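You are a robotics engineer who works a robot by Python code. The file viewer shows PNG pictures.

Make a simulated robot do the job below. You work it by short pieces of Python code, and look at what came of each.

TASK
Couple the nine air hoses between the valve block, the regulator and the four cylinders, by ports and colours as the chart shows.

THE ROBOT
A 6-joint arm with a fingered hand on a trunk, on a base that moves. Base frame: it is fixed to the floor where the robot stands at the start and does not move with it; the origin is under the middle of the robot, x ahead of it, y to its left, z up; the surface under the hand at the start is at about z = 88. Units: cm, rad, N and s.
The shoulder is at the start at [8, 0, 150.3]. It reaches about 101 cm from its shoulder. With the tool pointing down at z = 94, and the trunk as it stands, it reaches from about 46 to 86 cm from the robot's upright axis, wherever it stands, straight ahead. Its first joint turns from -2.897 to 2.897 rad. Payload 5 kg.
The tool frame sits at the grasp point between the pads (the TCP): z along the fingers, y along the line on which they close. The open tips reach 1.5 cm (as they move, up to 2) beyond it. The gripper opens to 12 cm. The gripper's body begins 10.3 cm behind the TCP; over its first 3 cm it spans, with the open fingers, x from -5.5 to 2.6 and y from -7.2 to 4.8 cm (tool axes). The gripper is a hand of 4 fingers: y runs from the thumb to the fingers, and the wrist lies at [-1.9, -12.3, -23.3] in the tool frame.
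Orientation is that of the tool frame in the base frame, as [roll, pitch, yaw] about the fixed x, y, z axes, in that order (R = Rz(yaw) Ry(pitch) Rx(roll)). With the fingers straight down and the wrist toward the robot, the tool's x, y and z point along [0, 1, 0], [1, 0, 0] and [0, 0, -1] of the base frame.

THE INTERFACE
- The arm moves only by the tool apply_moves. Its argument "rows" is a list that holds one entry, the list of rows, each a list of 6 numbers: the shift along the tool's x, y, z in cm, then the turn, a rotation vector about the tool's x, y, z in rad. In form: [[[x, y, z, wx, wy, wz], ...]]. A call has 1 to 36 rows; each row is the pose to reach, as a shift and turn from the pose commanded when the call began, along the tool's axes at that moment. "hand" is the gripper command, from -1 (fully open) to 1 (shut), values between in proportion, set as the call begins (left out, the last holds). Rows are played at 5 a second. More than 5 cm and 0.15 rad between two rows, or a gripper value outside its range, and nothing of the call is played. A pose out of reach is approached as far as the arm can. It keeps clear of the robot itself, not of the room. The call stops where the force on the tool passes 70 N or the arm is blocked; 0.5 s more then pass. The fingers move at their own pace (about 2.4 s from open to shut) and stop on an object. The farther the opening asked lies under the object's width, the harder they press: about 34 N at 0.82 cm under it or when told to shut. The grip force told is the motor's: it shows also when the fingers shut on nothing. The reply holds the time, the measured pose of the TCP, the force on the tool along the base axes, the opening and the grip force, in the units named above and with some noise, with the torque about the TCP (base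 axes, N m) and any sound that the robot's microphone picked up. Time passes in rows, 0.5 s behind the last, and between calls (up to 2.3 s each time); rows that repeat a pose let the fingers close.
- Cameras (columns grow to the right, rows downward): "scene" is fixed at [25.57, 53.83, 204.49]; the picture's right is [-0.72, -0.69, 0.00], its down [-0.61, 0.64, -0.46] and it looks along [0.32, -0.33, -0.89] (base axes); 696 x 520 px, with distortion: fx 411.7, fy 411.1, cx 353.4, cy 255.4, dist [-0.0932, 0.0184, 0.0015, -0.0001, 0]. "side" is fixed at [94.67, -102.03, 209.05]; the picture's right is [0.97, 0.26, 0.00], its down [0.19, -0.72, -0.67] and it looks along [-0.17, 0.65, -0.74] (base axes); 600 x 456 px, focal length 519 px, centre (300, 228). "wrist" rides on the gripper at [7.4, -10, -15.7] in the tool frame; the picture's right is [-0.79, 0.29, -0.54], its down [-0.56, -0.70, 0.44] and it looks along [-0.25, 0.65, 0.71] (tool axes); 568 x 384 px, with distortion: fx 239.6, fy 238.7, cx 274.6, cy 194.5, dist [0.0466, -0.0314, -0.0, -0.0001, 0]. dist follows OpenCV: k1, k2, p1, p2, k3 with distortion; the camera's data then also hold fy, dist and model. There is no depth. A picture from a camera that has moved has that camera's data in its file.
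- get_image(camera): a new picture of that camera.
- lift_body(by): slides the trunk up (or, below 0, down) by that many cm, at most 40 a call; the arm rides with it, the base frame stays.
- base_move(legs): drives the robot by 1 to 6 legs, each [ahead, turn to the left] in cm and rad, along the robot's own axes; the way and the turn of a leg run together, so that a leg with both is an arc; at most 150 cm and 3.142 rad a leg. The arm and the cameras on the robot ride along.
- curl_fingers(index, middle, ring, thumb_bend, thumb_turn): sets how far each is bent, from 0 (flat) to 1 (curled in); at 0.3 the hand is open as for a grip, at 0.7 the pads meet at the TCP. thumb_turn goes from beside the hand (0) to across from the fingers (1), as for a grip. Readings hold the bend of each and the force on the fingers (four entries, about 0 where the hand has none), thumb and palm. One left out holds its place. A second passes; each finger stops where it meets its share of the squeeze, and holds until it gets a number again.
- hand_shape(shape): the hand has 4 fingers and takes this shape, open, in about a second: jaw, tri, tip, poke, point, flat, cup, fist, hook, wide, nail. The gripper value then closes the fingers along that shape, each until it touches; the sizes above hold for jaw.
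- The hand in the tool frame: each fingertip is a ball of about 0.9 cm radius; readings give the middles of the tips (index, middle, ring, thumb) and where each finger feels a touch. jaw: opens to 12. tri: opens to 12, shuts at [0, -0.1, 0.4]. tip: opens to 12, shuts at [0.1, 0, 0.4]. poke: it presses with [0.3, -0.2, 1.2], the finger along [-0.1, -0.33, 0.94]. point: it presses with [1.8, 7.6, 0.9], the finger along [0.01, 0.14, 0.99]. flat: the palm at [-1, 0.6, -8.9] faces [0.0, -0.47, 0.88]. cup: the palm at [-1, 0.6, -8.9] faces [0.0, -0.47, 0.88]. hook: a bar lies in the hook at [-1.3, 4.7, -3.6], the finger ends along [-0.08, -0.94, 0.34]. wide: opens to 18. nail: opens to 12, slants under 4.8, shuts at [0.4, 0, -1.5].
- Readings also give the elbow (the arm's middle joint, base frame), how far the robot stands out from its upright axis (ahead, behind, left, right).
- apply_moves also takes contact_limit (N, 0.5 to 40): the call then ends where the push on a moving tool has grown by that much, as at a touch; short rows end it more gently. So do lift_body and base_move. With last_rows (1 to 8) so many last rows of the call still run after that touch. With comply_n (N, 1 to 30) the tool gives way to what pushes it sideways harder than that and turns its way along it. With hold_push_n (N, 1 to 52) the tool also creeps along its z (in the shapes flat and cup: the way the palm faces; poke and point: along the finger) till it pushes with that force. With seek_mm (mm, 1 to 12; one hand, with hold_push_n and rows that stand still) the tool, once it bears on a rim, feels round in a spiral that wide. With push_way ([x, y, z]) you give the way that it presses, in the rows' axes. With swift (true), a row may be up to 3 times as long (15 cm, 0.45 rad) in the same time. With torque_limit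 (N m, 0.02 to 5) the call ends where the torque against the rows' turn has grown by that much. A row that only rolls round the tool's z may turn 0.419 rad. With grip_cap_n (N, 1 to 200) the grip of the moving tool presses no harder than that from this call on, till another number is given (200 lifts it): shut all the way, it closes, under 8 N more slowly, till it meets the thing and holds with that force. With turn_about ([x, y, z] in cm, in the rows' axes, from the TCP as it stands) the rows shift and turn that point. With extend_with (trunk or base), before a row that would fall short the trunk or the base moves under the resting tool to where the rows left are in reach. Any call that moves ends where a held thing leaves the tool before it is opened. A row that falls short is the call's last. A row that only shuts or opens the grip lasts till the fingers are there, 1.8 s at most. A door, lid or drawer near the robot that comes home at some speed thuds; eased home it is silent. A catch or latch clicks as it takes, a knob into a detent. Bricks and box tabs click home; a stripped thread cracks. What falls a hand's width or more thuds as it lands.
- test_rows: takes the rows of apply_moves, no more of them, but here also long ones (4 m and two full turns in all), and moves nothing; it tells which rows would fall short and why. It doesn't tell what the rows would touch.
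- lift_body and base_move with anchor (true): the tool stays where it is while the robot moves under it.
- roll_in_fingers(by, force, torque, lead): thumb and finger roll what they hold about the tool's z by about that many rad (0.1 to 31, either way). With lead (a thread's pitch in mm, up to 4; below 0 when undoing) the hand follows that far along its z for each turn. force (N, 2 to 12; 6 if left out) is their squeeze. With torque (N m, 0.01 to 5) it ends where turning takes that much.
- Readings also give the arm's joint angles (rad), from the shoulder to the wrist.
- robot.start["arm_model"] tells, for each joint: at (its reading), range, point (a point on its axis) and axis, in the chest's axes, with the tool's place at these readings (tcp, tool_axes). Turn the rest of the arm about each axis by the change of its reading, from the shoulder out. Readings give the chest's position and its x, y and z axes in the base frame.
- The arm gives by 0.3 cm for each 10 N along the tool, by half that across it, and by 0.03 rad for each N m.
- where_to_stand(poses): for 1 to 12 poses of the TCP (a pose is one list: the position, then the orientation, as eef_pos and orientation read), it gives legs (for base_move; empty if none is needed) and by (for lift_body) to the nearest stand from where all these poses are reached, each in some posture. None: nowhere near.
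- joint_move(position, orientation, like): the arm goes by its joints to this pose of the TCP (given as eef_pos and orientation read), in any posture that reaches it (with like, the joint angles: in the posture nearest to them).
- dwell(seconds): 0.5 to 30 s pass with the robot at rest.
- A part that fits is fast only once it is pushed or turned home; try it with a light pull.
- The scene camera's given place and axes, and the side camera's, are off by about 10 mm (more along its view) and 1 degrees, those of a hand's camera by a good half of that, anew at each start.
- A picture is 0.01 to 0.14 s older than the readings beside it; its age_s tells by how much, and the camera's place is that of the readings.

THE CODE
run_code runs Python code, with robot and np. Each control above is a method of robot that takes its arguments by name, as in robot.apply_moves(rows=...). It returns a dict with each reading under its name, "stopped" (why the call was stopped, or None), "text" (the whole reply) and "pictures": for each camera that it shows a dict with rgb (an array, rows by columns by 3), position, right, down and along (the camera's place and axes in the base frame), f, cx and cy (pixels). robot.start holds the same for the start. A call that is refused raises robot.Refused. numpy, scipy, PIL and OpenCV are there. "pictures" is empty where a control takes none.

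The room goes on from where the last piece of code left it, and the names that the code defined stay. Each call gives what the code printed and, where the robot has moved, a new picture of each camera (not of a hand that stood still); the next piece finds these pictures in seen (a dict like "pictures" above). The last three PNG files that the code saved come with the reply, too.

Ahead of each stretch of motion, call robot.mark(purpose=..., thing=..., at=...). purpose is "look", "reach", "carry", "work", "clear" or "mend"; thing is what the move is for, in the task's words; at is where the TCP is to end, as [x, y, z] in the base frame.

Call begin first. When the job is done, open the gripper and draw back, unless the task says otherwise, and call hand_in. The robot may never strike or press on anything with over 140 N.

Request:
begin()

```text
The code runs in /workdir/runs/start0.
t: 0.0
eef_pos: [58.89, -8.95, 119.65]
orientation: [-3.14, 0.0, 1.57]
wrist_force: [0.6, 0.4, 0.7]
moment: [0.01, 0.04, -0.02]
finger_gap: 11.98
finger_force: 0.0
shape: jaw
bend: [0.3, 0.3, 0.3, 0.3, 0.97]
finger forces: [0.0, 0.0, 0.0, 0.0, 0.0, 0.0]
fingertips: [[0.76, 6.8, 0.33], [-1.4, 6.83, 0.47], [-3.6, 6.89, -0.01], [0.04, -6.85, 0.18]]
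joint angles: [0.274, 0.428, 0.0, 2.215, 0.182, -2.009, -0.143]
elbow: [27.36, -5.38, 115.01]
trunk travel left (down, up): [-78.2, 5.8]
robot x, y, heading: [0.33, 0.09, 0.007]
stands out: [68.1, 29.6, 33.8, 33.8]
chest position: [0.01, 0.02, 150.31]
chest axes: [[1.0, 0.0, -0.0001], [0.0, 1.0, 0.0], [0.0001, 0.0, 1.0]]
at 0 s; pictures: scene, wrist, side
```

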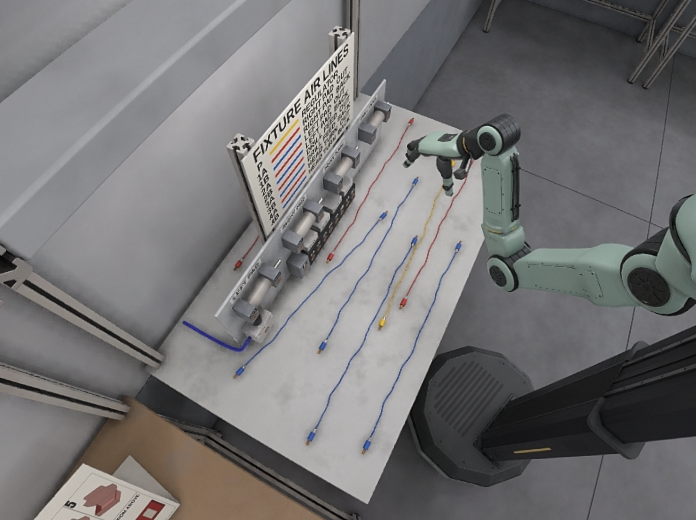

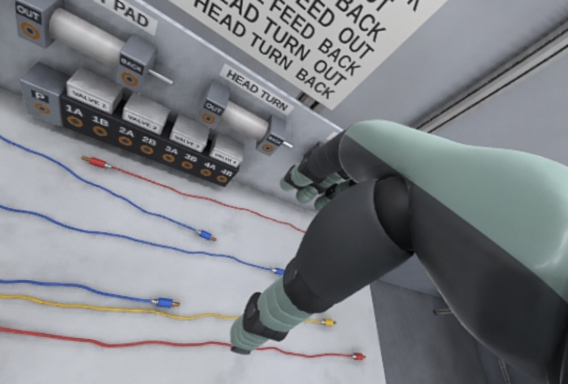

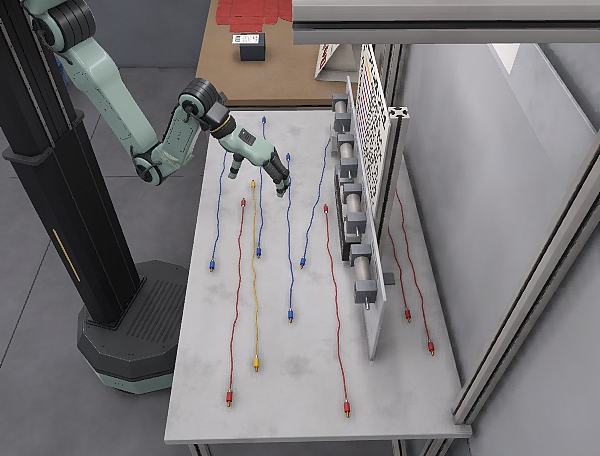

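```python
import numpy as np, cv2, json
from PIL import Image
print(robot.start.keys())
for k,v in robot.start.items():
    if k not in ('pictures','text'): print(k, v)
P=robot.start['pictures']
for c in P:
    print(c,{k:(v if k!='rgb' else v.shape) for k,v in P[c].items()})
def crop(img,x0,y0,x1,y1,s,name):
    im=Image.fromarray(img[y0:y1,x0:x1]).resize((int((x1-x0)*s),int((y1-y0)*s)),Image.LANCZOS)
    im.save(name)
crop(P['scene']['rgb'],200,20,420,360,4,'a.png')
crop(P['wrist']['rgb'],0,0,568,384,2.5,'b.png')
crop(P['side']['rgb'],160,30,480,450,3,'c.png')
```

```text
dict_keys(['stopped', 'text', 't', 'eef_pos', 'orientation', 'wrist_force', 'moment', 'finger_gap', 'finger_force', 'shape', 'bend', 'finger forces', 'fingertips', 'joint angles', 'elbow', 'trunk travel left (down, up)', 'robot x, y, heading', 'stands out', 'chest position', 'chest axes', 'pictures', 'arm_model'])
stopped None
t 0.0
eef_pos [58.89, -8.95, 119.65]
orientation [-3.14, 0.0, 1.57]
wrist_force [0.6, 0.4, 0.7]
moment [0.01, 0.04, -0.02]
finger_gap 11.98
finger_force 0.0
shape jaw
bend [0.3, 0.3, 0.3, 0.3, 0.97]
finger forces [0.0, 0.0, 0.0, 0.0, 0.0, 0.0]
fingertips [[0.76, 6.8, 0.33], [-1.4, 6.83, 0.47], [-3.6, 6.89, -0.01], [0.04, -6.85, 0.18]]
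joint angles [0.274, 0.428, 0.0, 2.215, 0.182, -2.009, -0.143]
elbow [27.36, -5.38, 115.01]
trunk travel left (down, up) [-78.2, 5.8]
robot x, y, heading [0.33, 0.09, 0.007]
stands out [68.1, 29.6, 33.8, 33.8]
chest position [0.01, 0.02, 150.31]
chest axes [[1.0, 0.0, -0.0001], [0.0, 1.0, 0.0], [0.0001, 0.0, 1.0]]
arm_model {'at': [0.27471, 0.42795, 0.0, 2.215, 0.18117, -2.00887, -0.14347], 'range': [[-2.86234, 2.86234], [-1.15192, 2.16421], [0.0, 0.0], [0.03491, 2.56563], [-2.86234, 2.86234], [-2.00713, 2.00713], [-3.00197, 3.00197]], 'point': [[7.99, 0.01, 10.51], [7.99, 0.01, 0.01], [12.87, -1.37, -11.1], [27.64, -5.53, -35.43], [35.92, -7.87, -27.72], [46.56, -10.86, -7.43], [50.77, -10.86, -13.02]], 'axis': [[0.0001, 0.0, -1.0], [-0.2712, -0.9625, 0.0], [0.0, 0.0, 0.0], [-0.2712, -0.9625, 0.0], [0.4603, -0.1297, 0.8782], [-0.1145, -0.9897, -0.0861], [0.6019, -0.0001, -0.7985]], 'slides': [False, False, False, False, False, False, False], 'tcp': [58.85, -8.92, -30.73], 'tool_axes': [[0.0003, 1.0, 0.0001], [1.0, -0.0003, 0.0002], [0.0002, 0.0001, -1.0]]}
scene {'position': array([ 25.57,  53.83, 204.49]), 'right': array([-0.7227, -0.6912,  0.    ]), 'down': array([-0.613 ,  0.6409, -0.462 ]), 'along': array([ 0.3193, -0.3339, -0.8869]), 'f': 411.7, 'cx': 353.4, 'cy': 255.4, 'fy': 411.1, 'dist': array([-0.0932,  0.0184,  0.0015, -0.0001,  0.    ]), 'model': 'radial', 'age_s': 0.117, 'rgb': (520, 696, 3)}
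wrist {'position': array([ 49.01,  -1.61, 135.3 ]), 'right': array([ 0.2882, -0.7901,  0.541 ]), 'down': array([-0.7011, -0.5589, -0.4428]), 'along': array([ 0.6522, -0.2516, -0.715 ]), 'f': 239.6, 'cx': 274.6, 'cy': 194.5, 'fy': 238.7, 'dist': array([ 0.0466, -0.0314, -0.    , -0.0001,  0.    ]), 'model': 'radial', 'age_s': 0.109, 'rgb': (384, 568, 3)}
side {'position': array([  94.67, -102.03,  209.05]), 'right': array([0.9659, 0.2588, 0.    ]), 'down': array([ 0.1916, -0.7151, -0.6723]), 'along': array([-0.174 ,  0.6494, -0.7403]), 'f': 519.3, 'cx': 300.0, 'cy': 228.0, 'age_s': 0.118, 'rgb': (456, 600, 3)}
at 0 s; pictures: a.png, b.png, c.png
```

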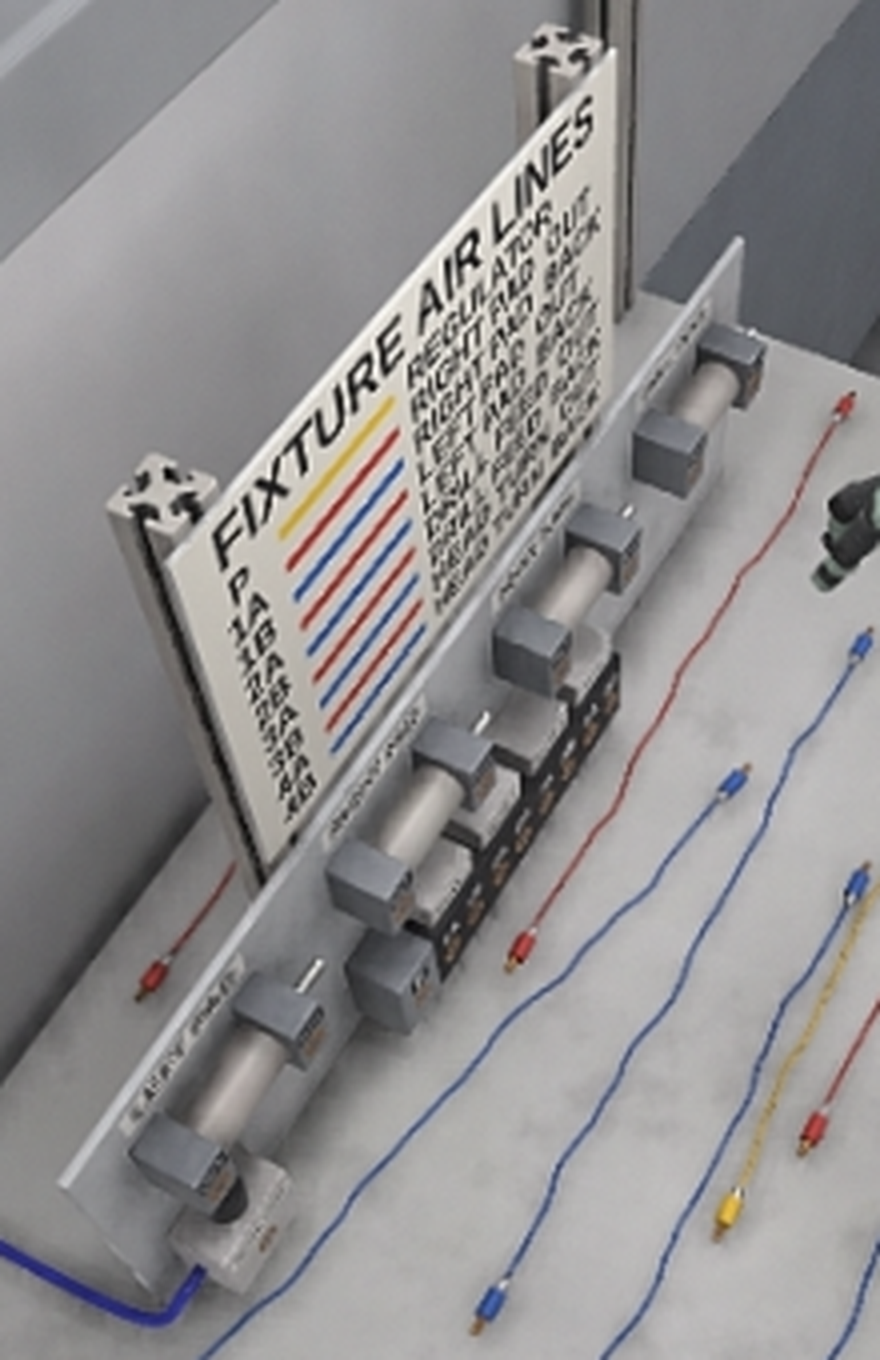

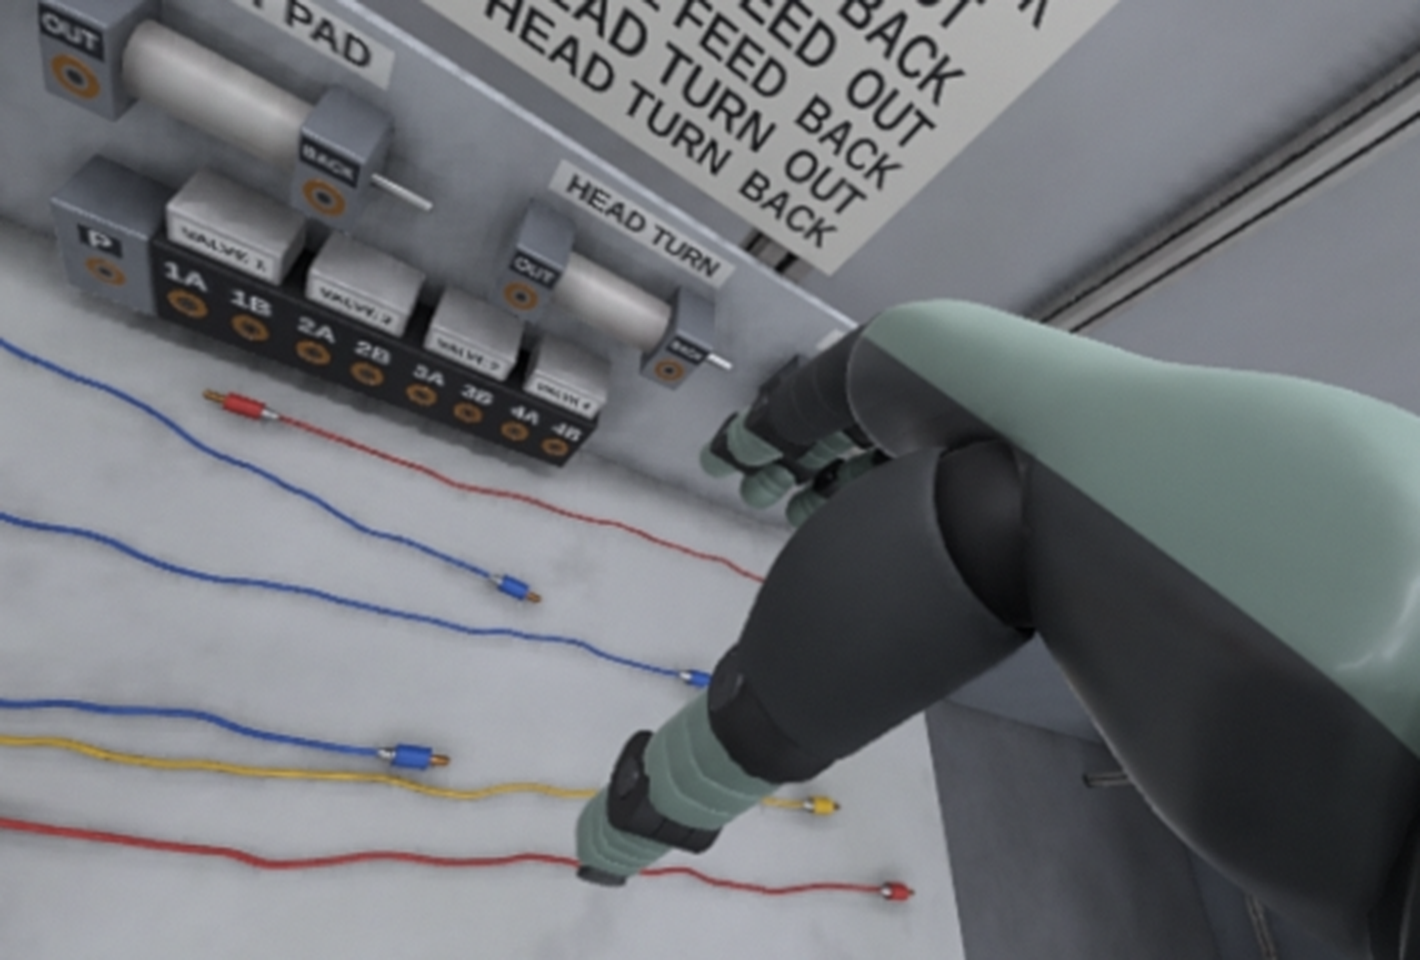

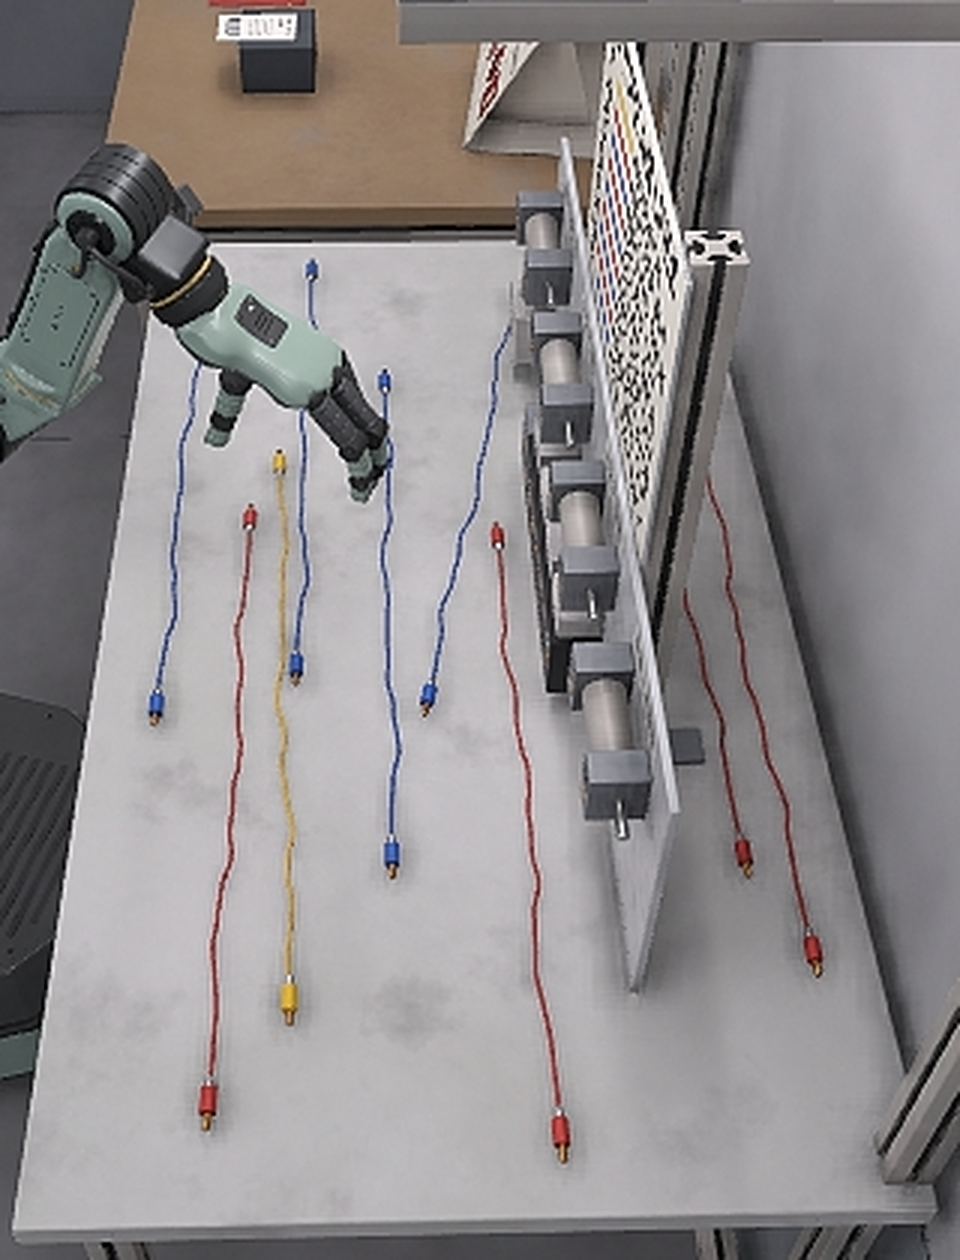

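```python
import time
from scipy.spatial.transform import Rotation as Rot
from scipy.optimize import least_squares
def avg(cam,n=8):
    L=[];p=None
    for i in range(n):
        r=robot.get_image(camera=cam); p=r['pictures'][cam]; L.append(p['rgb'].astype(np.float32))
    q=dict(p); q['rgb']=np.clip(np.mean(L,0)+0.5,0,255).astype(np.uint8); q['std']=float(np.std(L,0).mean()); q['t']=r.get('t')
    return q
t0=time.time()
S0=avg('scene');D0=avg('side');W0=avg('wrist')
print(time.time()-t0,S0['std'],D0['std'],W0['std'],S0['t'],W0['t'])
def Kd(p):
    K=np.array([[p['f'],0,p['cx']],[0,p.get('fy',p['f']),p['cy']],[0,0,1.]])
    return K,np.array(p.get('dist',np.zeros(5)),float)
def Rc(p):
    R=np.array([p['right'],p['down'],p['along']],float)
    u,s,vt=np.linalg.svd(R); return u@vt
def proj(p,X):
    X=np.atleast_2d(np.array(X,float)); K,d=Kd(p)
    Xc=(X-p['position'])@Rc(p).T
    uv,_=cv2.projectPoints(Xc,np.zeros(3),np.zeros(3),K,d); return uv.reshape(-1,2)
def ray(p,uv):
    K,d=Kd(p); n=cv2.undistortPointsIter(np.array(uv,float).reshape(-1,1,2),K,d,None,None,(3,50,1e-9)).reshape(-1,2)
    v=np.c_[n,np.ones(len(n))]@Rc(p); return v/np.linalg.norm(v,axis=1)[:,None]
def onplane(p,uv,ax,val):
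    r=ray(p,uv); t=(val-p['position'][ax])/r[:,ax]; return p['position']+r*t[:,None]
def tri(obs):
    A=np.zeros((3,3));b=np.zeros(3)
    for p,uv in obs:
        r=ray(p,uv)[0]; M=np.eye(3)-np.outer(r,r); A+=M;b+=M@p['position']
    X=np.linalg.solve(A,b)
    return X,[np.round(proj(p,X)[0]-uv,1) for p,uv in obs]
def crop(img,x0,y0,x1,y1,s,name,grid=0):
    im=cv2.resize(img[y0:y1,x0:x1],None,fx=s,fy=s,interpolation=cv2.INTER_CUBIC)
    if grid:
        im=im.copy()
        for x in range((x0//grid+1)*grid,x1,grid):
            X=int((x-x0+0.5)*s); cv2.line(im,(X,0),(X,8),(255,255,0),1); cv2.putText(im,str(x),(X-12,20),0,0.4,(255,255,0),1)
        for y in range((y0//grid+1)*grid,y1,grid):
            Y=int((y-y0+0.5)*s); cv2.line(im,(0,Y),(8,Y),(255,255,0),1); cv2.putText(im,str(y),(10,Y+4),0,0.4,(255,255,0),1)
    Image.fromarray(im).save(name); return im
crop(S0['rgb'],140,80,500,510,3,'a.png',20)
crop(S0['rgb'],200,180,370,360,7,'b.png',10)
crop(S0['rgb'],280,70,450,250,7,'c.png',10)
```

```text
20.253988027572632 0.6907635927200317 0.6894409656524658 3.817408800125122 None None
at 0 s; pictures: a.png, b.png, c.png
```

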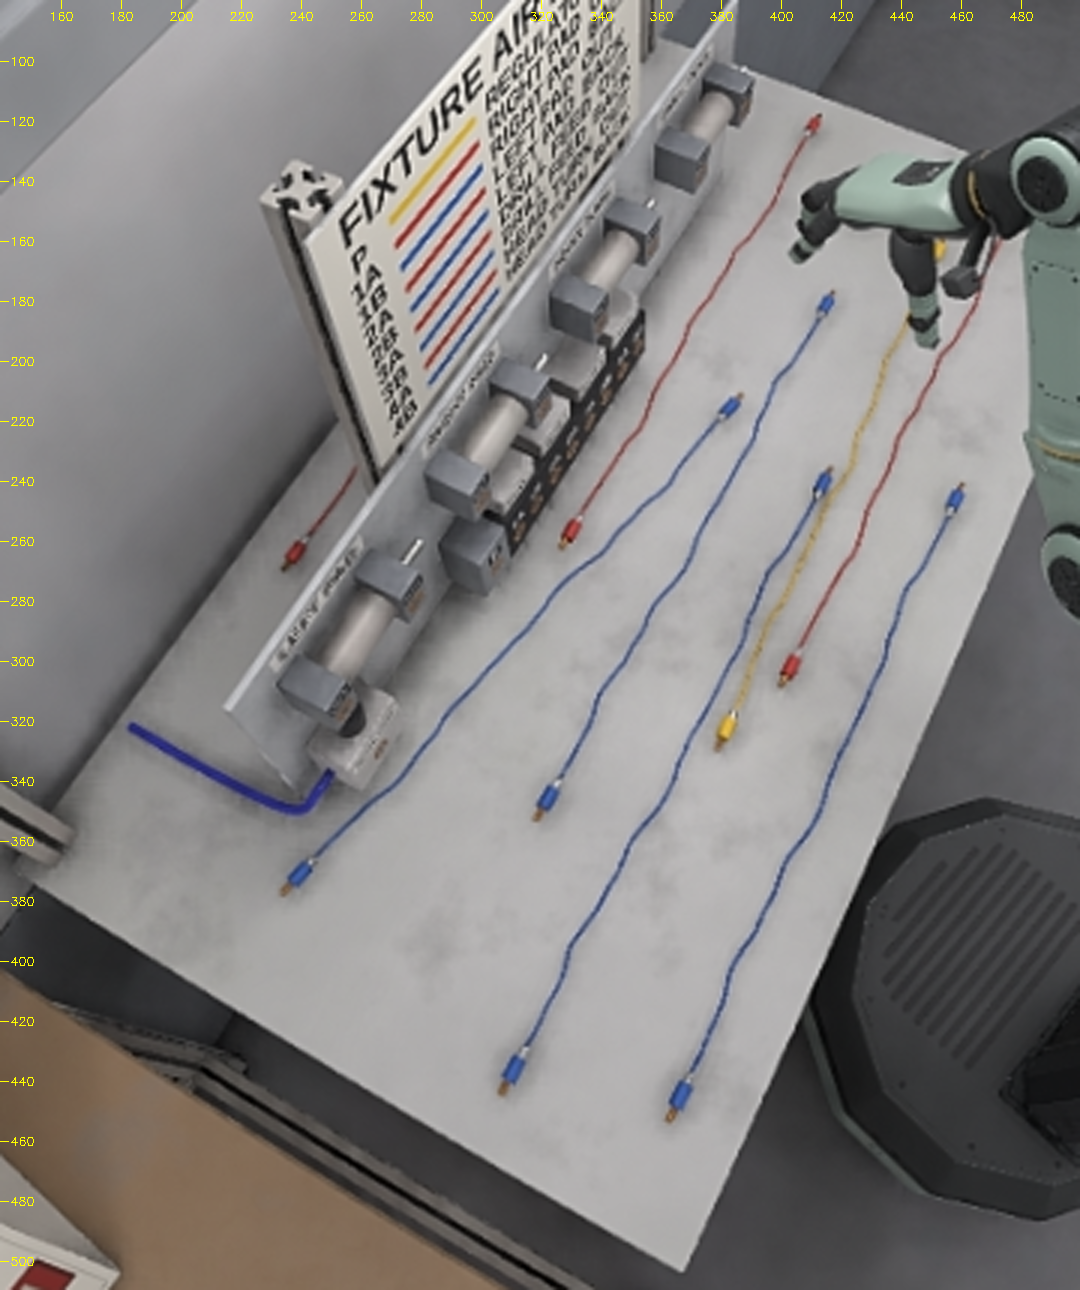

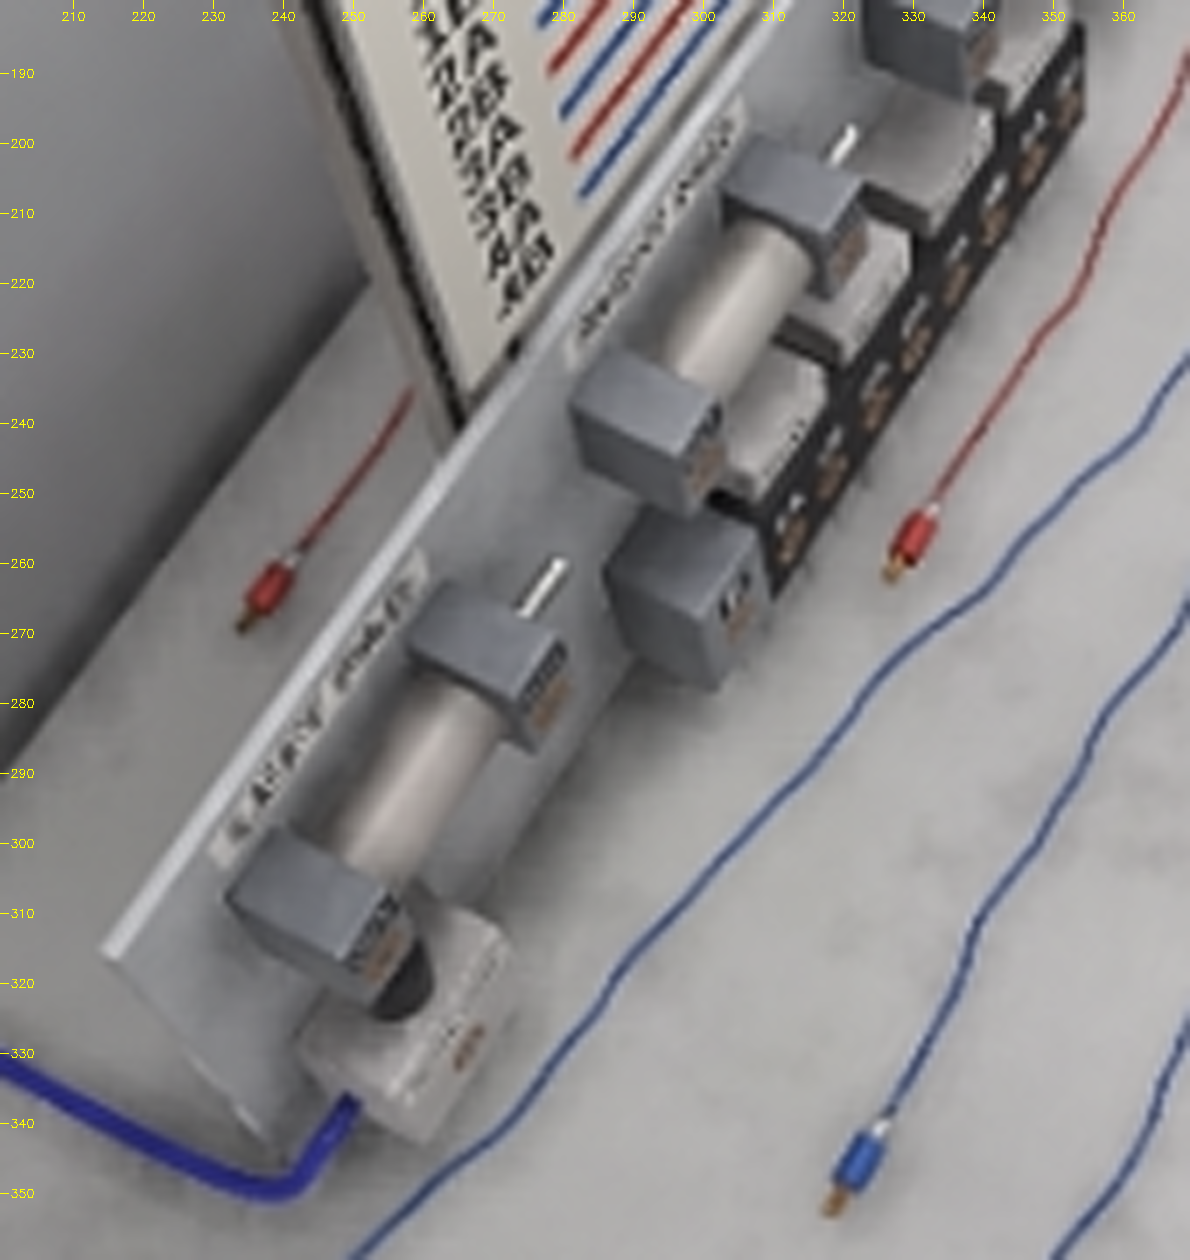

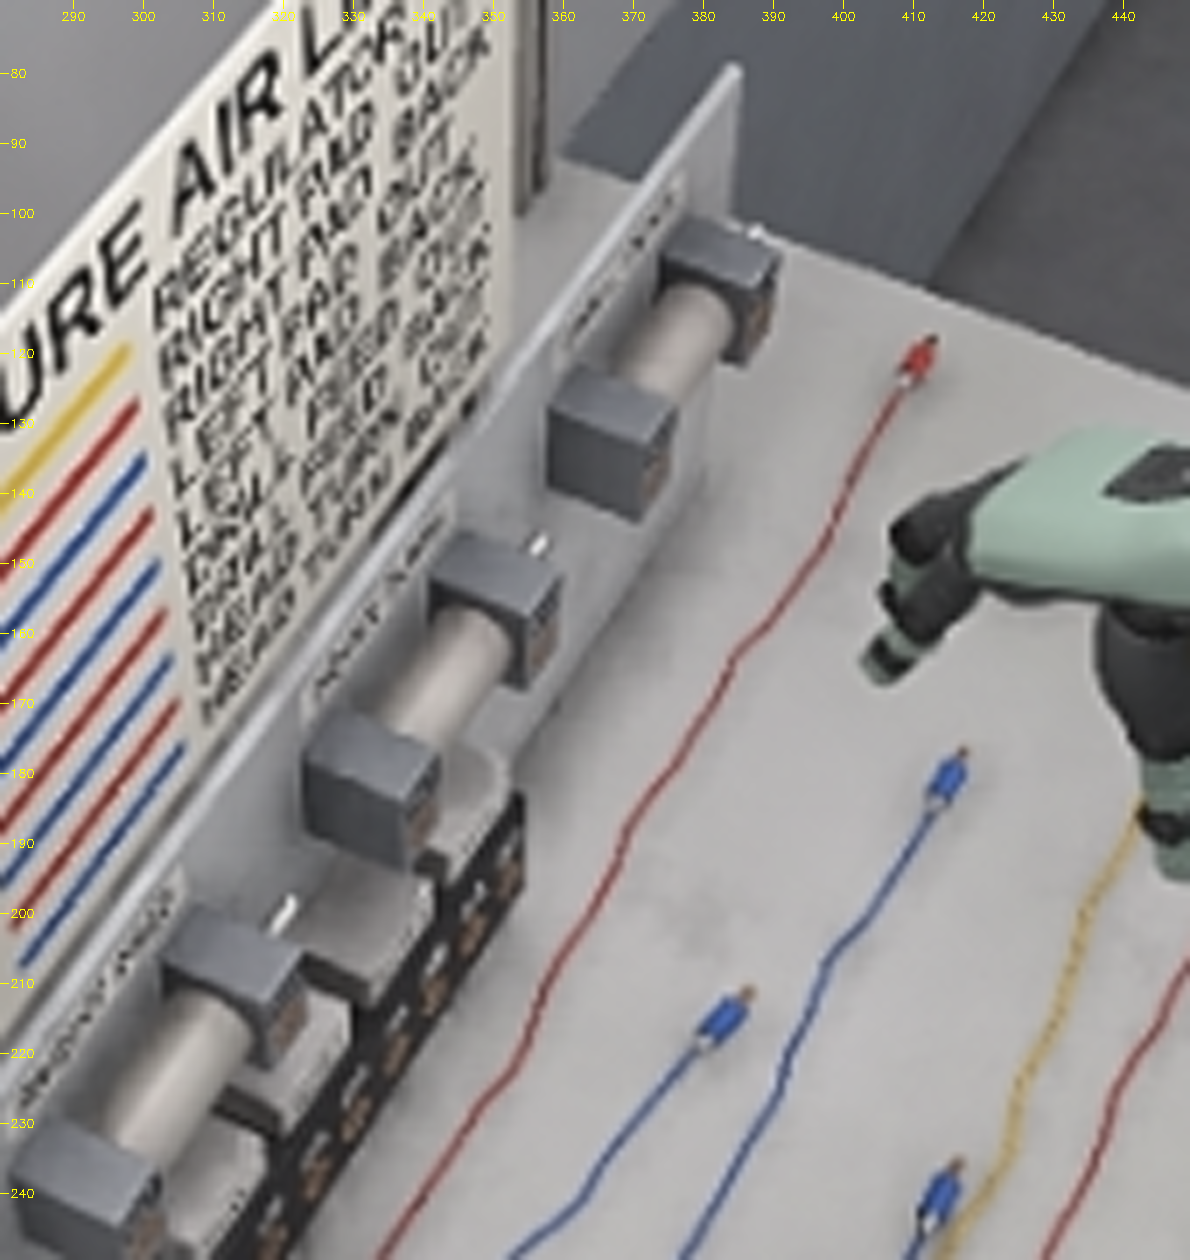

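```python
crop(D0['rgb'],190,100,340,290,7,'a.png',10)
crop(D0['rgb'],210,270,480,450,5,'b.png',10)
crop(W0['rgb'],0,0,310,250,4.5,'c.png',10)
```

```text
at 0 s; pictures: a.png, b.png, c.png
```

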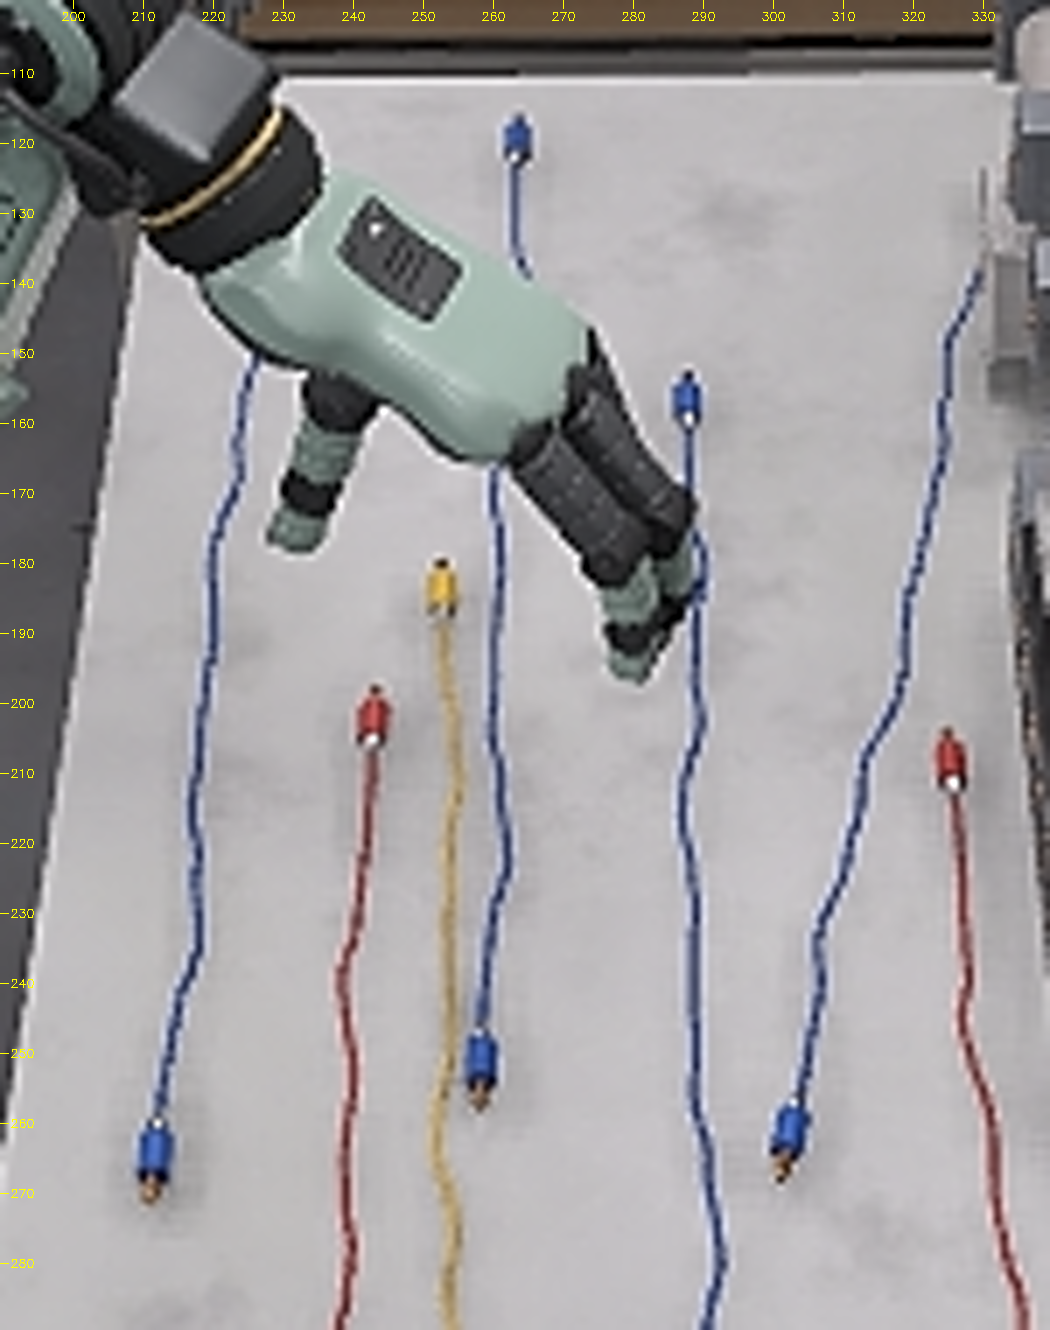

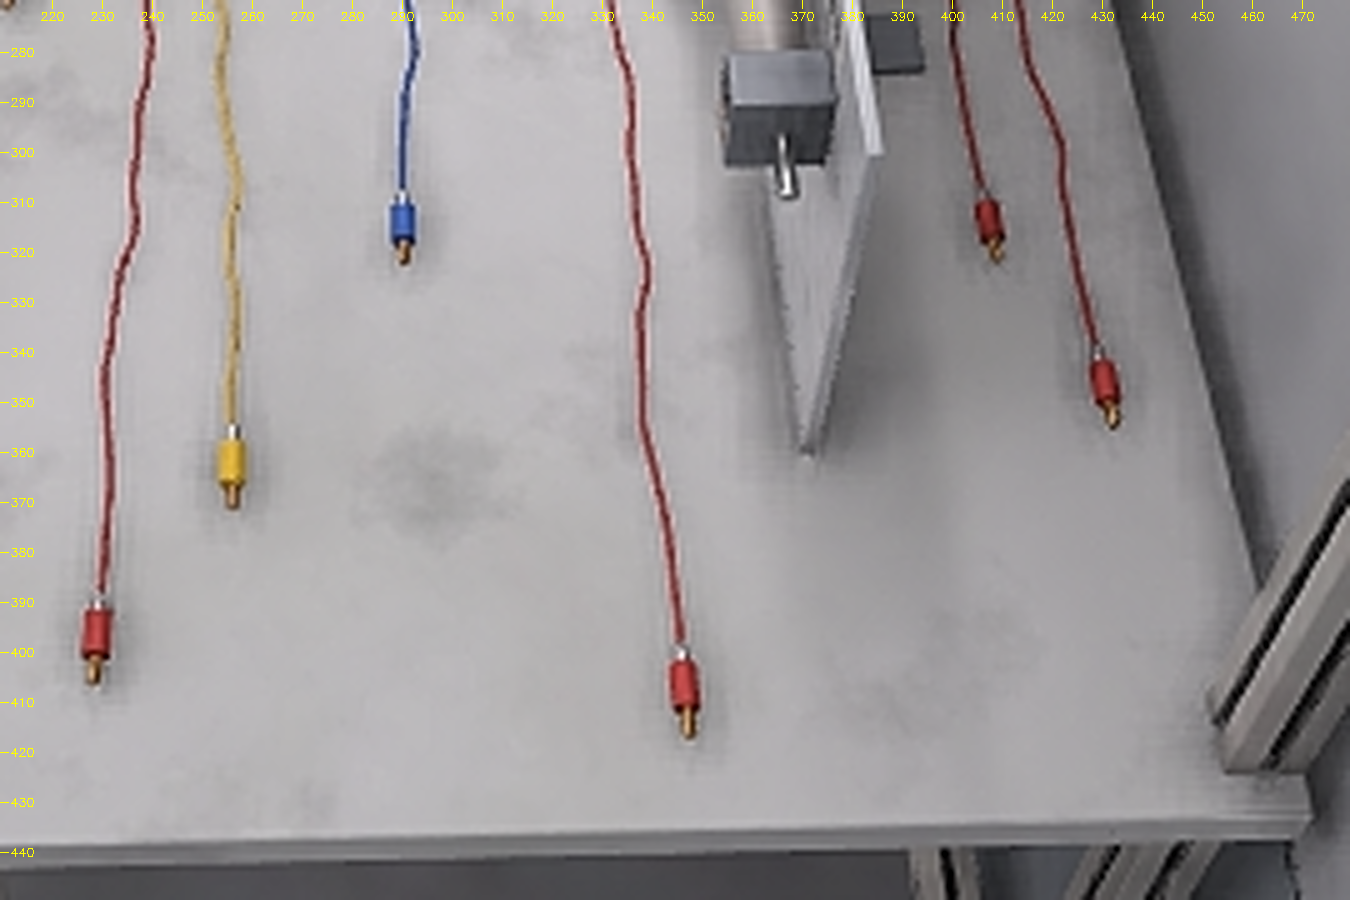

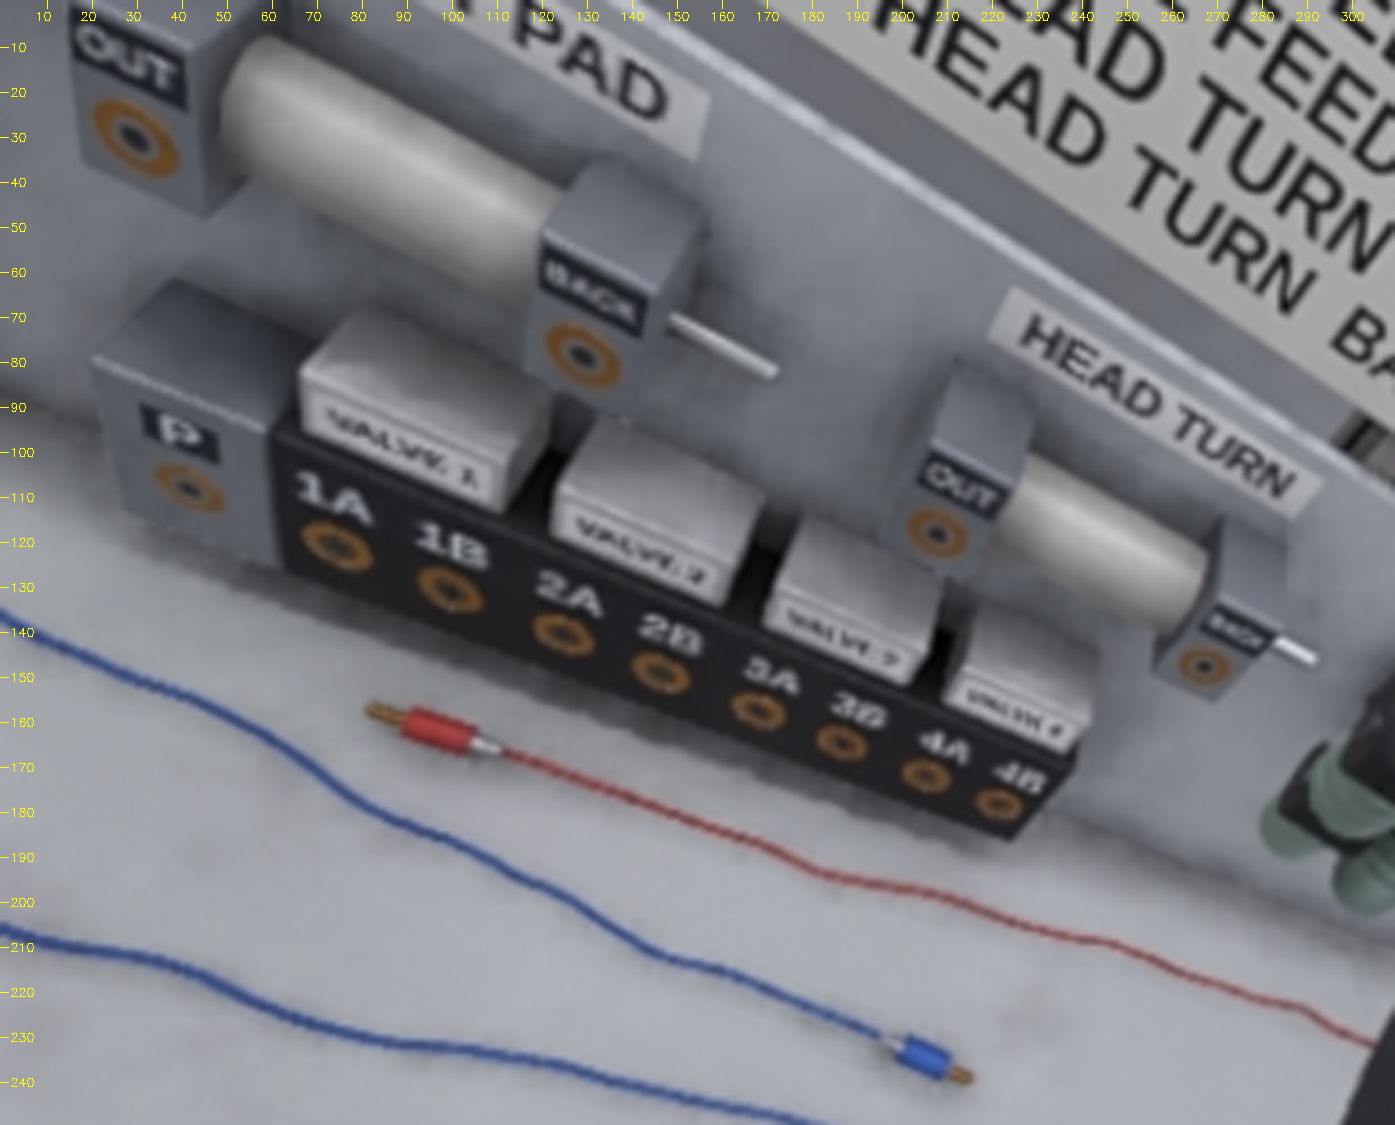

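```python
def colscore(img,col):
    f=img.astype(np.float32); R,G,B=f[...,0],f[...,1],f[...,2]
    if col=='R': return R-1.0*np.maximum(G,B)-0.8*np.abs(G-B)
    if col=='B': return B-np.maximum(R,G*0.9)
    if col=='Y': return np.minimum(R,G*1.15)-B-10
    if col=='O': return R-B
def blob(p,uv,col,rad=7,s=6,ker=None):
    u,v=int(round(uv[0])),int(round(uv[1])); img=p['rgb']
    x0,y0=max(u-rad,0),max(v-rad,0)
    sub=img[y0:v+rad+1,x0:u+rad+1]
    sc=cv2.resize(colscore(sub,col),None,fx=s,fy=s,interpolation=cv2.INTER_CUBIC)
    m=(sc>0.5*np.percentile(sc,99)).astype(np.uint8)
    k=int((ker or 2.4)*s)|1
    m=cv2.morphologyEx(m,cv2.MORPH_OPEN,cv2.getStructuringElement(cv2.MORPH_ELLIPSE,(k,k)))
    n,lab,st,ce=cv2.connectedComponentsWithStats(m)
    if n<2: return np.array(uv,float)
    c=(ce[1:]+0.5)/s-0.5+[x0,y0]; i=np.argmin(np.linalg.norm(c-uv,axis=1)); return c[i]
obs0={
'R1a':{'S':(330,256.5),'D':(325.3,208.5),'W':(97,161.5)},
'R1b':{'S':(410.5,120.5),'D':(346.3,406)},
'B1a':{'S':(239,371)},
'B1b':{'S':(383,214.8),'D':(302.5,261),'W':(205,234.5)},
'B2a':{'S':(322,345.5),'D':(287.8,156.3)},
'B2b':{'S':(415,180.5),'D':(290,314)},
'B3a':{'S':(311,436),'D':(263.3,119)},
'B3b':{'S':(413.8,240),'D':(258.2,251),'W':(164.5,302.5)},
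'Ya':{'S':(381.7,322.5),'D':(252.6,183.5)},
'Yb':{'D':(255.8,362),'W':(328.5,322)},
'R2a':{'S':(403,301),'D':(242.8,202)},
'R2b':{'D':(228.8,396),'W':(358.5,356.5)},
'B4a':{'S':(366.3,444.5)},
'B4b':{'S':(458,245),'D':(211.5,264)},
'R3b':{'D':(407.2,313.3)},
'R4b':{'D':(430.3,345.8)},
'R4a':{'S':(237.8,263.5)},
}
C0={'S':S0,'D':D0,'W':W0}
for k,o in obs0.items():
    for c in o:
        n=blob(C0[c],np.array(o[c]),k[0]); 
        o[c]=n
    if len(o)>1: 
        X,e=tri([(C0[c],o[c]) for c in o]); print(k,X.round(1),e, [onplane(C0[c],o[c],2,88.7)[0].round(1) for c in o])
    else: print(k,[onplane(C0[c],o[c],2,88.7)[0].round(1) for c in o])
pobs={
'P':{'S':(305,268),'W':(41.6,107.8)},
'1A':{'S':(312.6,257),'W':(74.4,121)},
'1B':{'S':(318.5,247.5),'W':(99.6,131)},
'2A':{'S':(324.8,238),'W':(124.6,140.4)},
'2B':{'S':(330.4,229.3),'W':(146.3,149)},
'3A':{'S':(336.2,220),'W':(168.1,157.2)},
'3B':{'S':(341.3,211.5),'W':(186.7,164.7)},
'4A':{'S':(347,203),'W':(205.4,171.9)},
'4B':{'S':(352,195),'W':(221.4,178.1)},
'RPo':{'S':(300.3,245.8),'W':(29.7,30.2)},
'RPb':{'S':(321,215),'W':(128.9,78.5)},
'HTo':{'S':(340.2,187),'W':(207.8,118)},
'HTb':{'S':(357,161.5),'W':(267.1,147.6)},
}
for k,o in pobs.items():
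    X,e=tri([(C0[c],np.array(o[c])) for c in o]); print(k,X.round(1),e)
```

```text
R1a [72.3 15.4 88.5] [array([0.2, 0.4]), array([ 1.9, -2. ]), array([1.8, 4.5])] [array([72.4, 15.5, 88.7]), array([72. , 14.2, 88.7]), array([72.8, 16.2, 88.7])]
R1b [ 92.1 -48.6  87.9] [array([0.6, 0.2]), array([ 1.1, -0.2])] [array([ 91.9, -47.8,  88.7]), array([ 91.9, -49.1,  88.7])]
B1a [array([65.1, 58.6, 88.7])]
B1b [70.8 -7.8 88.2] [array([-0.1, -0. ]), array([ 2.2, -1.2]), array([0.1, 3.8])] [array([70.6, -7.6, 88.7]), array([70.4, -8.8, 88.7]), array([71.3, -7.4, 88.7])]
B2a [53.3 37.  88. ] [array([1.6, 0.6]), array([ 1.3, -0.3])] [array([53.6, 37.3, 88.7]), array([53.1, 35.9, 88.7])]
B2b [ 72.1 -26.9  87.9] [array([0.9, 0.3]), array([ 1.2, -0.2])] [array([ 72.1, -26.3,  88.7]), array([ 71.9, -27.5,  88.7])]
B3a [38.  56.3 87.9] [array([1.9, 0.7]), array([ 1.4, -0.3])] [array([38.4, 56.5, 88.7]), array([37.9, 54.9, 88.7])]
B3b [57.  -7.7 88.1] [array([0.2, 0. ]), array([ 2.2, -0.5]), array([-0.5,  4.1])] [array([56.9, -7.3, 88.7]), array([56.6, -8.5, 88.7]), array([57.4, -7.3, 88.7])]
Ya [45.7 20.  88. ] [array([1.5, 0.5]), array([ 1.4, -0.2])] [array([46. , 20.4, 88.7]), array([45.5, 19.1, 88.7])]
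Yb [ 68.  -43.1  88.2] [array([ 3.1, -0.5]), array([0.7, 3.9])] [array([ 67.4, -43.7,  88.7]), array([ 68.6, -42.4,  88.7])]
R2a [45.4 10.7 88. ] [array([1.3, 0.4]), array([ 1.3, -0.2])] [array([45.6, 11.1, 88.7]), array([45.2,  9.9, 88.7])]
R2b [ 64.6 -53.5  88.2] [array([ 3.3, -0.3]), array([0.9, 4.1])] [array([ 63.9, -53.9,  88.7]), array([ 65.1, -52.6,  88.7])]
B4a [array([26.5, 47.9, 88.7])]
B4b [ 45.  -16.3  88. ] [array([1.2, 0.3]), array([ 1.4, -0.1])] [array([ 45.2, -15.7,  88.7]), array([ 44.9, -17. ,  88.7])]
R3b [array([102.7, -19.2,  88.7])]
R4b [array([109.8, -27.6,  88.7])]
R4a [array([91.6, 37.6, 88.7])]
P [72.8 25.3 94.3] [array([-0.2, -0.3]), array([-0.5,  0.4])]
1A [74.  21.1 94.1] [array([-0.3, -0.5]), array([-0.9,  0.7])]
1B [75.  17.6 94.2] [array([-0.2, -0.4]), array([-0.7,  0.5])]
2A [76.  14.  94.3] [array([-0.3, -0.6]), array([-0.9,  0.7])]
2B [77.  10.6 94.3] [array([-0.3, -0.6]), array([-0.9,  0.6])]
3A [78.1  6.9 94.4] [array([-0.2, -0.6]), array([-0.9,  0.6])]
3B [79.1  3.5 94.3] [array([-0.1, -0.4]), array([-0.6,  0.4])]
4A [80.1 -0.1 94.4] [array([-0.2, -0.6]), array([-0.8,  0.5])]
4B [81.1 -3.5 94.6] [array([-0.1, -0.5]), array([-0.7,  0.4])]
RPo [ 72.8  25.2 107.9] [array([-0.2, -0.4]), array([-0.9,  0.5])]
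RPb [ 75.8  14.5 108. ] [array([-0.1, -0.4]), array([-0.8,  0.4])]
HTo [ 78.7   3.9 108.1] [array([-0.1, -0.5]), array([-0.9,  0.4])]
HTb [ 81.7  -6.4 108.2] [array([ 0.1, -0.5]), array([-0.8,  0.2])]
at 0 s; pictures: none, as the robot has not moved
```

```python
def adj(p,d):
    q=dict(p); R=Rc(p)@Rot.from_rotvec(d[3:6]).as_matrix().T
    q['right'],q['down'],q['along']=R; q['position']=p['position']+d[:3]; return q
names=[k for k in obs0 if len(obs0[k])>1]; pn=list(pobs)
X0=[tri([(C0[c],obs0[k][c]) for c in obs0[k]])[0] for k in names]+[tri([(C0[c],np.array(pobs[k][c])) for c in pobs[k]])[0] for k in pn]
def res(x):
    cams={c:adj(C0[c],x[6*i:6*i+6]) for i,c in enumerate('SDW')}
    X=x[19:].reshape(-1,3); r=[]
    for i,k in enumerate(names):
        for c in obs0[k]: r+=list((proj(cams[c],X[i])[0]-obs0[k][c])/0.3)
        r.append((X[i,2]-x[18])/0.05)
    for i,k in enumerate(pn):
        for c in pobs[k]: r+=list((proj(cams[c],X[len(names)+i])[0]-pobs[k][c])/0.4)
    for i,(a,b) in enumerate([(0.8,0.012),(0.8,0.012),(0.4,0.008)]):
        r+=list(x[6*i:6*i+3]/a)+list(x[6*i+3:6*i+6]/b)
    r.append((x[18]-88.6)/0.6)
    return np.array(r)
sol=least_squares(res,np.r_[np.zeros(18),88.5,np.ravel(X0)])
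x=sol.x; print(x[:18].reshape(3,6).round(3),x[18],np.sqrt(np.mean(sol.fun**2)))
dS,dD,dW=x[0:6],x[6:12],x[12:18]
S=adj(S0,dS);D=adj(D0,dD);W=adj(W0,dW)
XX=dict(zip(names+pn,x[19:].reshape(-1,3)))
zt=x[18]
for k in obs0:
    if k not in XX:
        c=list(obs0[k])[0]; XX[k]=onplane({'S':S,'D':D}[c],obs0[k][c],2,zt)[0]
pp=np.array([XX[k] for k in pn[1:9]]); 
a=np.polyfit(pp[:,1],pp[:,0],1); th=-np.arctan(a[0]); print('theta',th,np.degrees(th))
RP=Rot.from_euler('z',th).as_matrix()
def toP(X): return np.array(X,float)@RP
def frP(X): return np.array(X,float)@RP.T
for k in XX: print(k,XX[k].round(1),toP(XX[k]).round(2))
def ortho(p,z,x0,x1,y0,y1,s):
    ys=np.arange(y1,y0,-1/s); xs=np.arange(x1,x0,-1/s)
    G=np.stack(np.broadcast_arrays(xs[:,None],ys[None,:],z),-1).reshape(-1,3)
    uv=proj(p,frP(G)).reshape(len(xs),len(ys),2).astype(np.float32)
    im=cv2.remap(p['rgb'],uv[...,0],uv[...,1],cv2.INTER_CUBIC)
    for X in range(int(np.ceil(x0/10))*10,int(x1),10):
        r=int((x1-X)*s); cv2.line(im,(0,r),(10,r),(255,255,0),1); cv2.putText(im,str(X),(12,r+4),0,0.45,(255,0,255),1)
    for Y in range(int(np.ceil(y0/10))*10,int(y1),10):
        c=int((y1-Y)*s); cv2.line(im,(c,0),(c,10),(255,255,0),1); cv2.putText(im,str(Y),(c-10,24),0,0.45,(255,0,255),1)
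    return im
Image.fromarray(ortho(S,zt-0.6,25,115,-90,65,8)).save('a.png')
Image.fromarray(ortho(D,zt-0.6,25,115,-90,65,8)).save('b.png')
```

```text
[[-0.021  0.195  0.251 -0.006  0.002  0.007]
 [ 0.112  0.123 -0.002  0.006 -0.006  0.003]
 [-0.023 -0.079 -0.178 -0.009  0.003 -0.006]] 88.86115830313543 0.23669773370030447
theta 0.2915706278152921 16.705766403795963
R1a [72.5 15.3 88.9] [73.8  -6.15 88.87]
R1b [ 92.6 -48.2  88.9] [ 74.85 -72.84  88.86]
B1b [71.  -7.9 88.9] [ 65.69 -27.98  88.86]
B2a [53.5 37.  88.9] [61.87 20.09 88.86]
B2b [ 72.6 -26.7  88.9] [ 61.82 -46.45  88.86]
B3a [38.2 56.1 88.9] [52.69 42.76 88.86]
B3b [57.2 -7.8 88.9] [ 52.52 -23.89  88.87]
Ya [46.  20.  88.9] [49.82  5.97 88.86]
Yb [ 68.1 -42.9  88.9] [ 52.93 -60.72  88.85]
R2a [45.7 10.7 88.9] [46.89 -2.86 88.86]
R2b [ 64.7 -53.2  88.9] [ 46.66 -69.59  88.86]
B4b [ 45.5 -16.3  88.9] [ 38.94 -28.67  88.86]
P [73.1 25.  93.5] [77.24  2.89 93.46]
1A [74.4 20.7 93.3] [77.22 -1.52 93.32]
1B [75.4 17.2 93.4] [77.18 -5.17 93.35]
2A [76.5 13.5 93.5] [77.12 -9.01 93.47]
2B [77.5 10.1 93.4] [ 77.11 -12.62  93.43]
3A [78.6  6.4 93.5] [ 77.13 -16.5   93.47]
3B [79.7  2.9 93.3] [ 77.2  -20.13  93.34]
4A [80.8 -0.8 93.3] [ 77.18 -24.    93.34]
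4B [81.9 -4.2 93.4] [ 77.18 -27.58  93.35]
RPo [ 73.1  24.9 107.3] [ 77.18   2.84 107.25]
RPb [ 76.2  14.2 107.4] [ 77.03  -8.31 107.36]
HTo [ 79.3   3.4 107.4] [ 76.93 -19.51 107.37]
HTb [ 82.7  -7.2 107.1] [ 77.1  -30.65 107.15]
B1a [64.8 58.4 88.9] [78.85 37.33 88.86]
B4a [26.3 47.5 88.9] [38.8  37.91 88.86]
R3b [103.4 -18.1  88.9] [ 93.8  -47.08  88.86]
R4b [110.5 -26.5  88.9] [ 98.18 -57.14  88.86]
R4a [91.5 37.6 88.9] [98.44  9.67 88.86]
at 0 s; pictures: a.png, b.png
```

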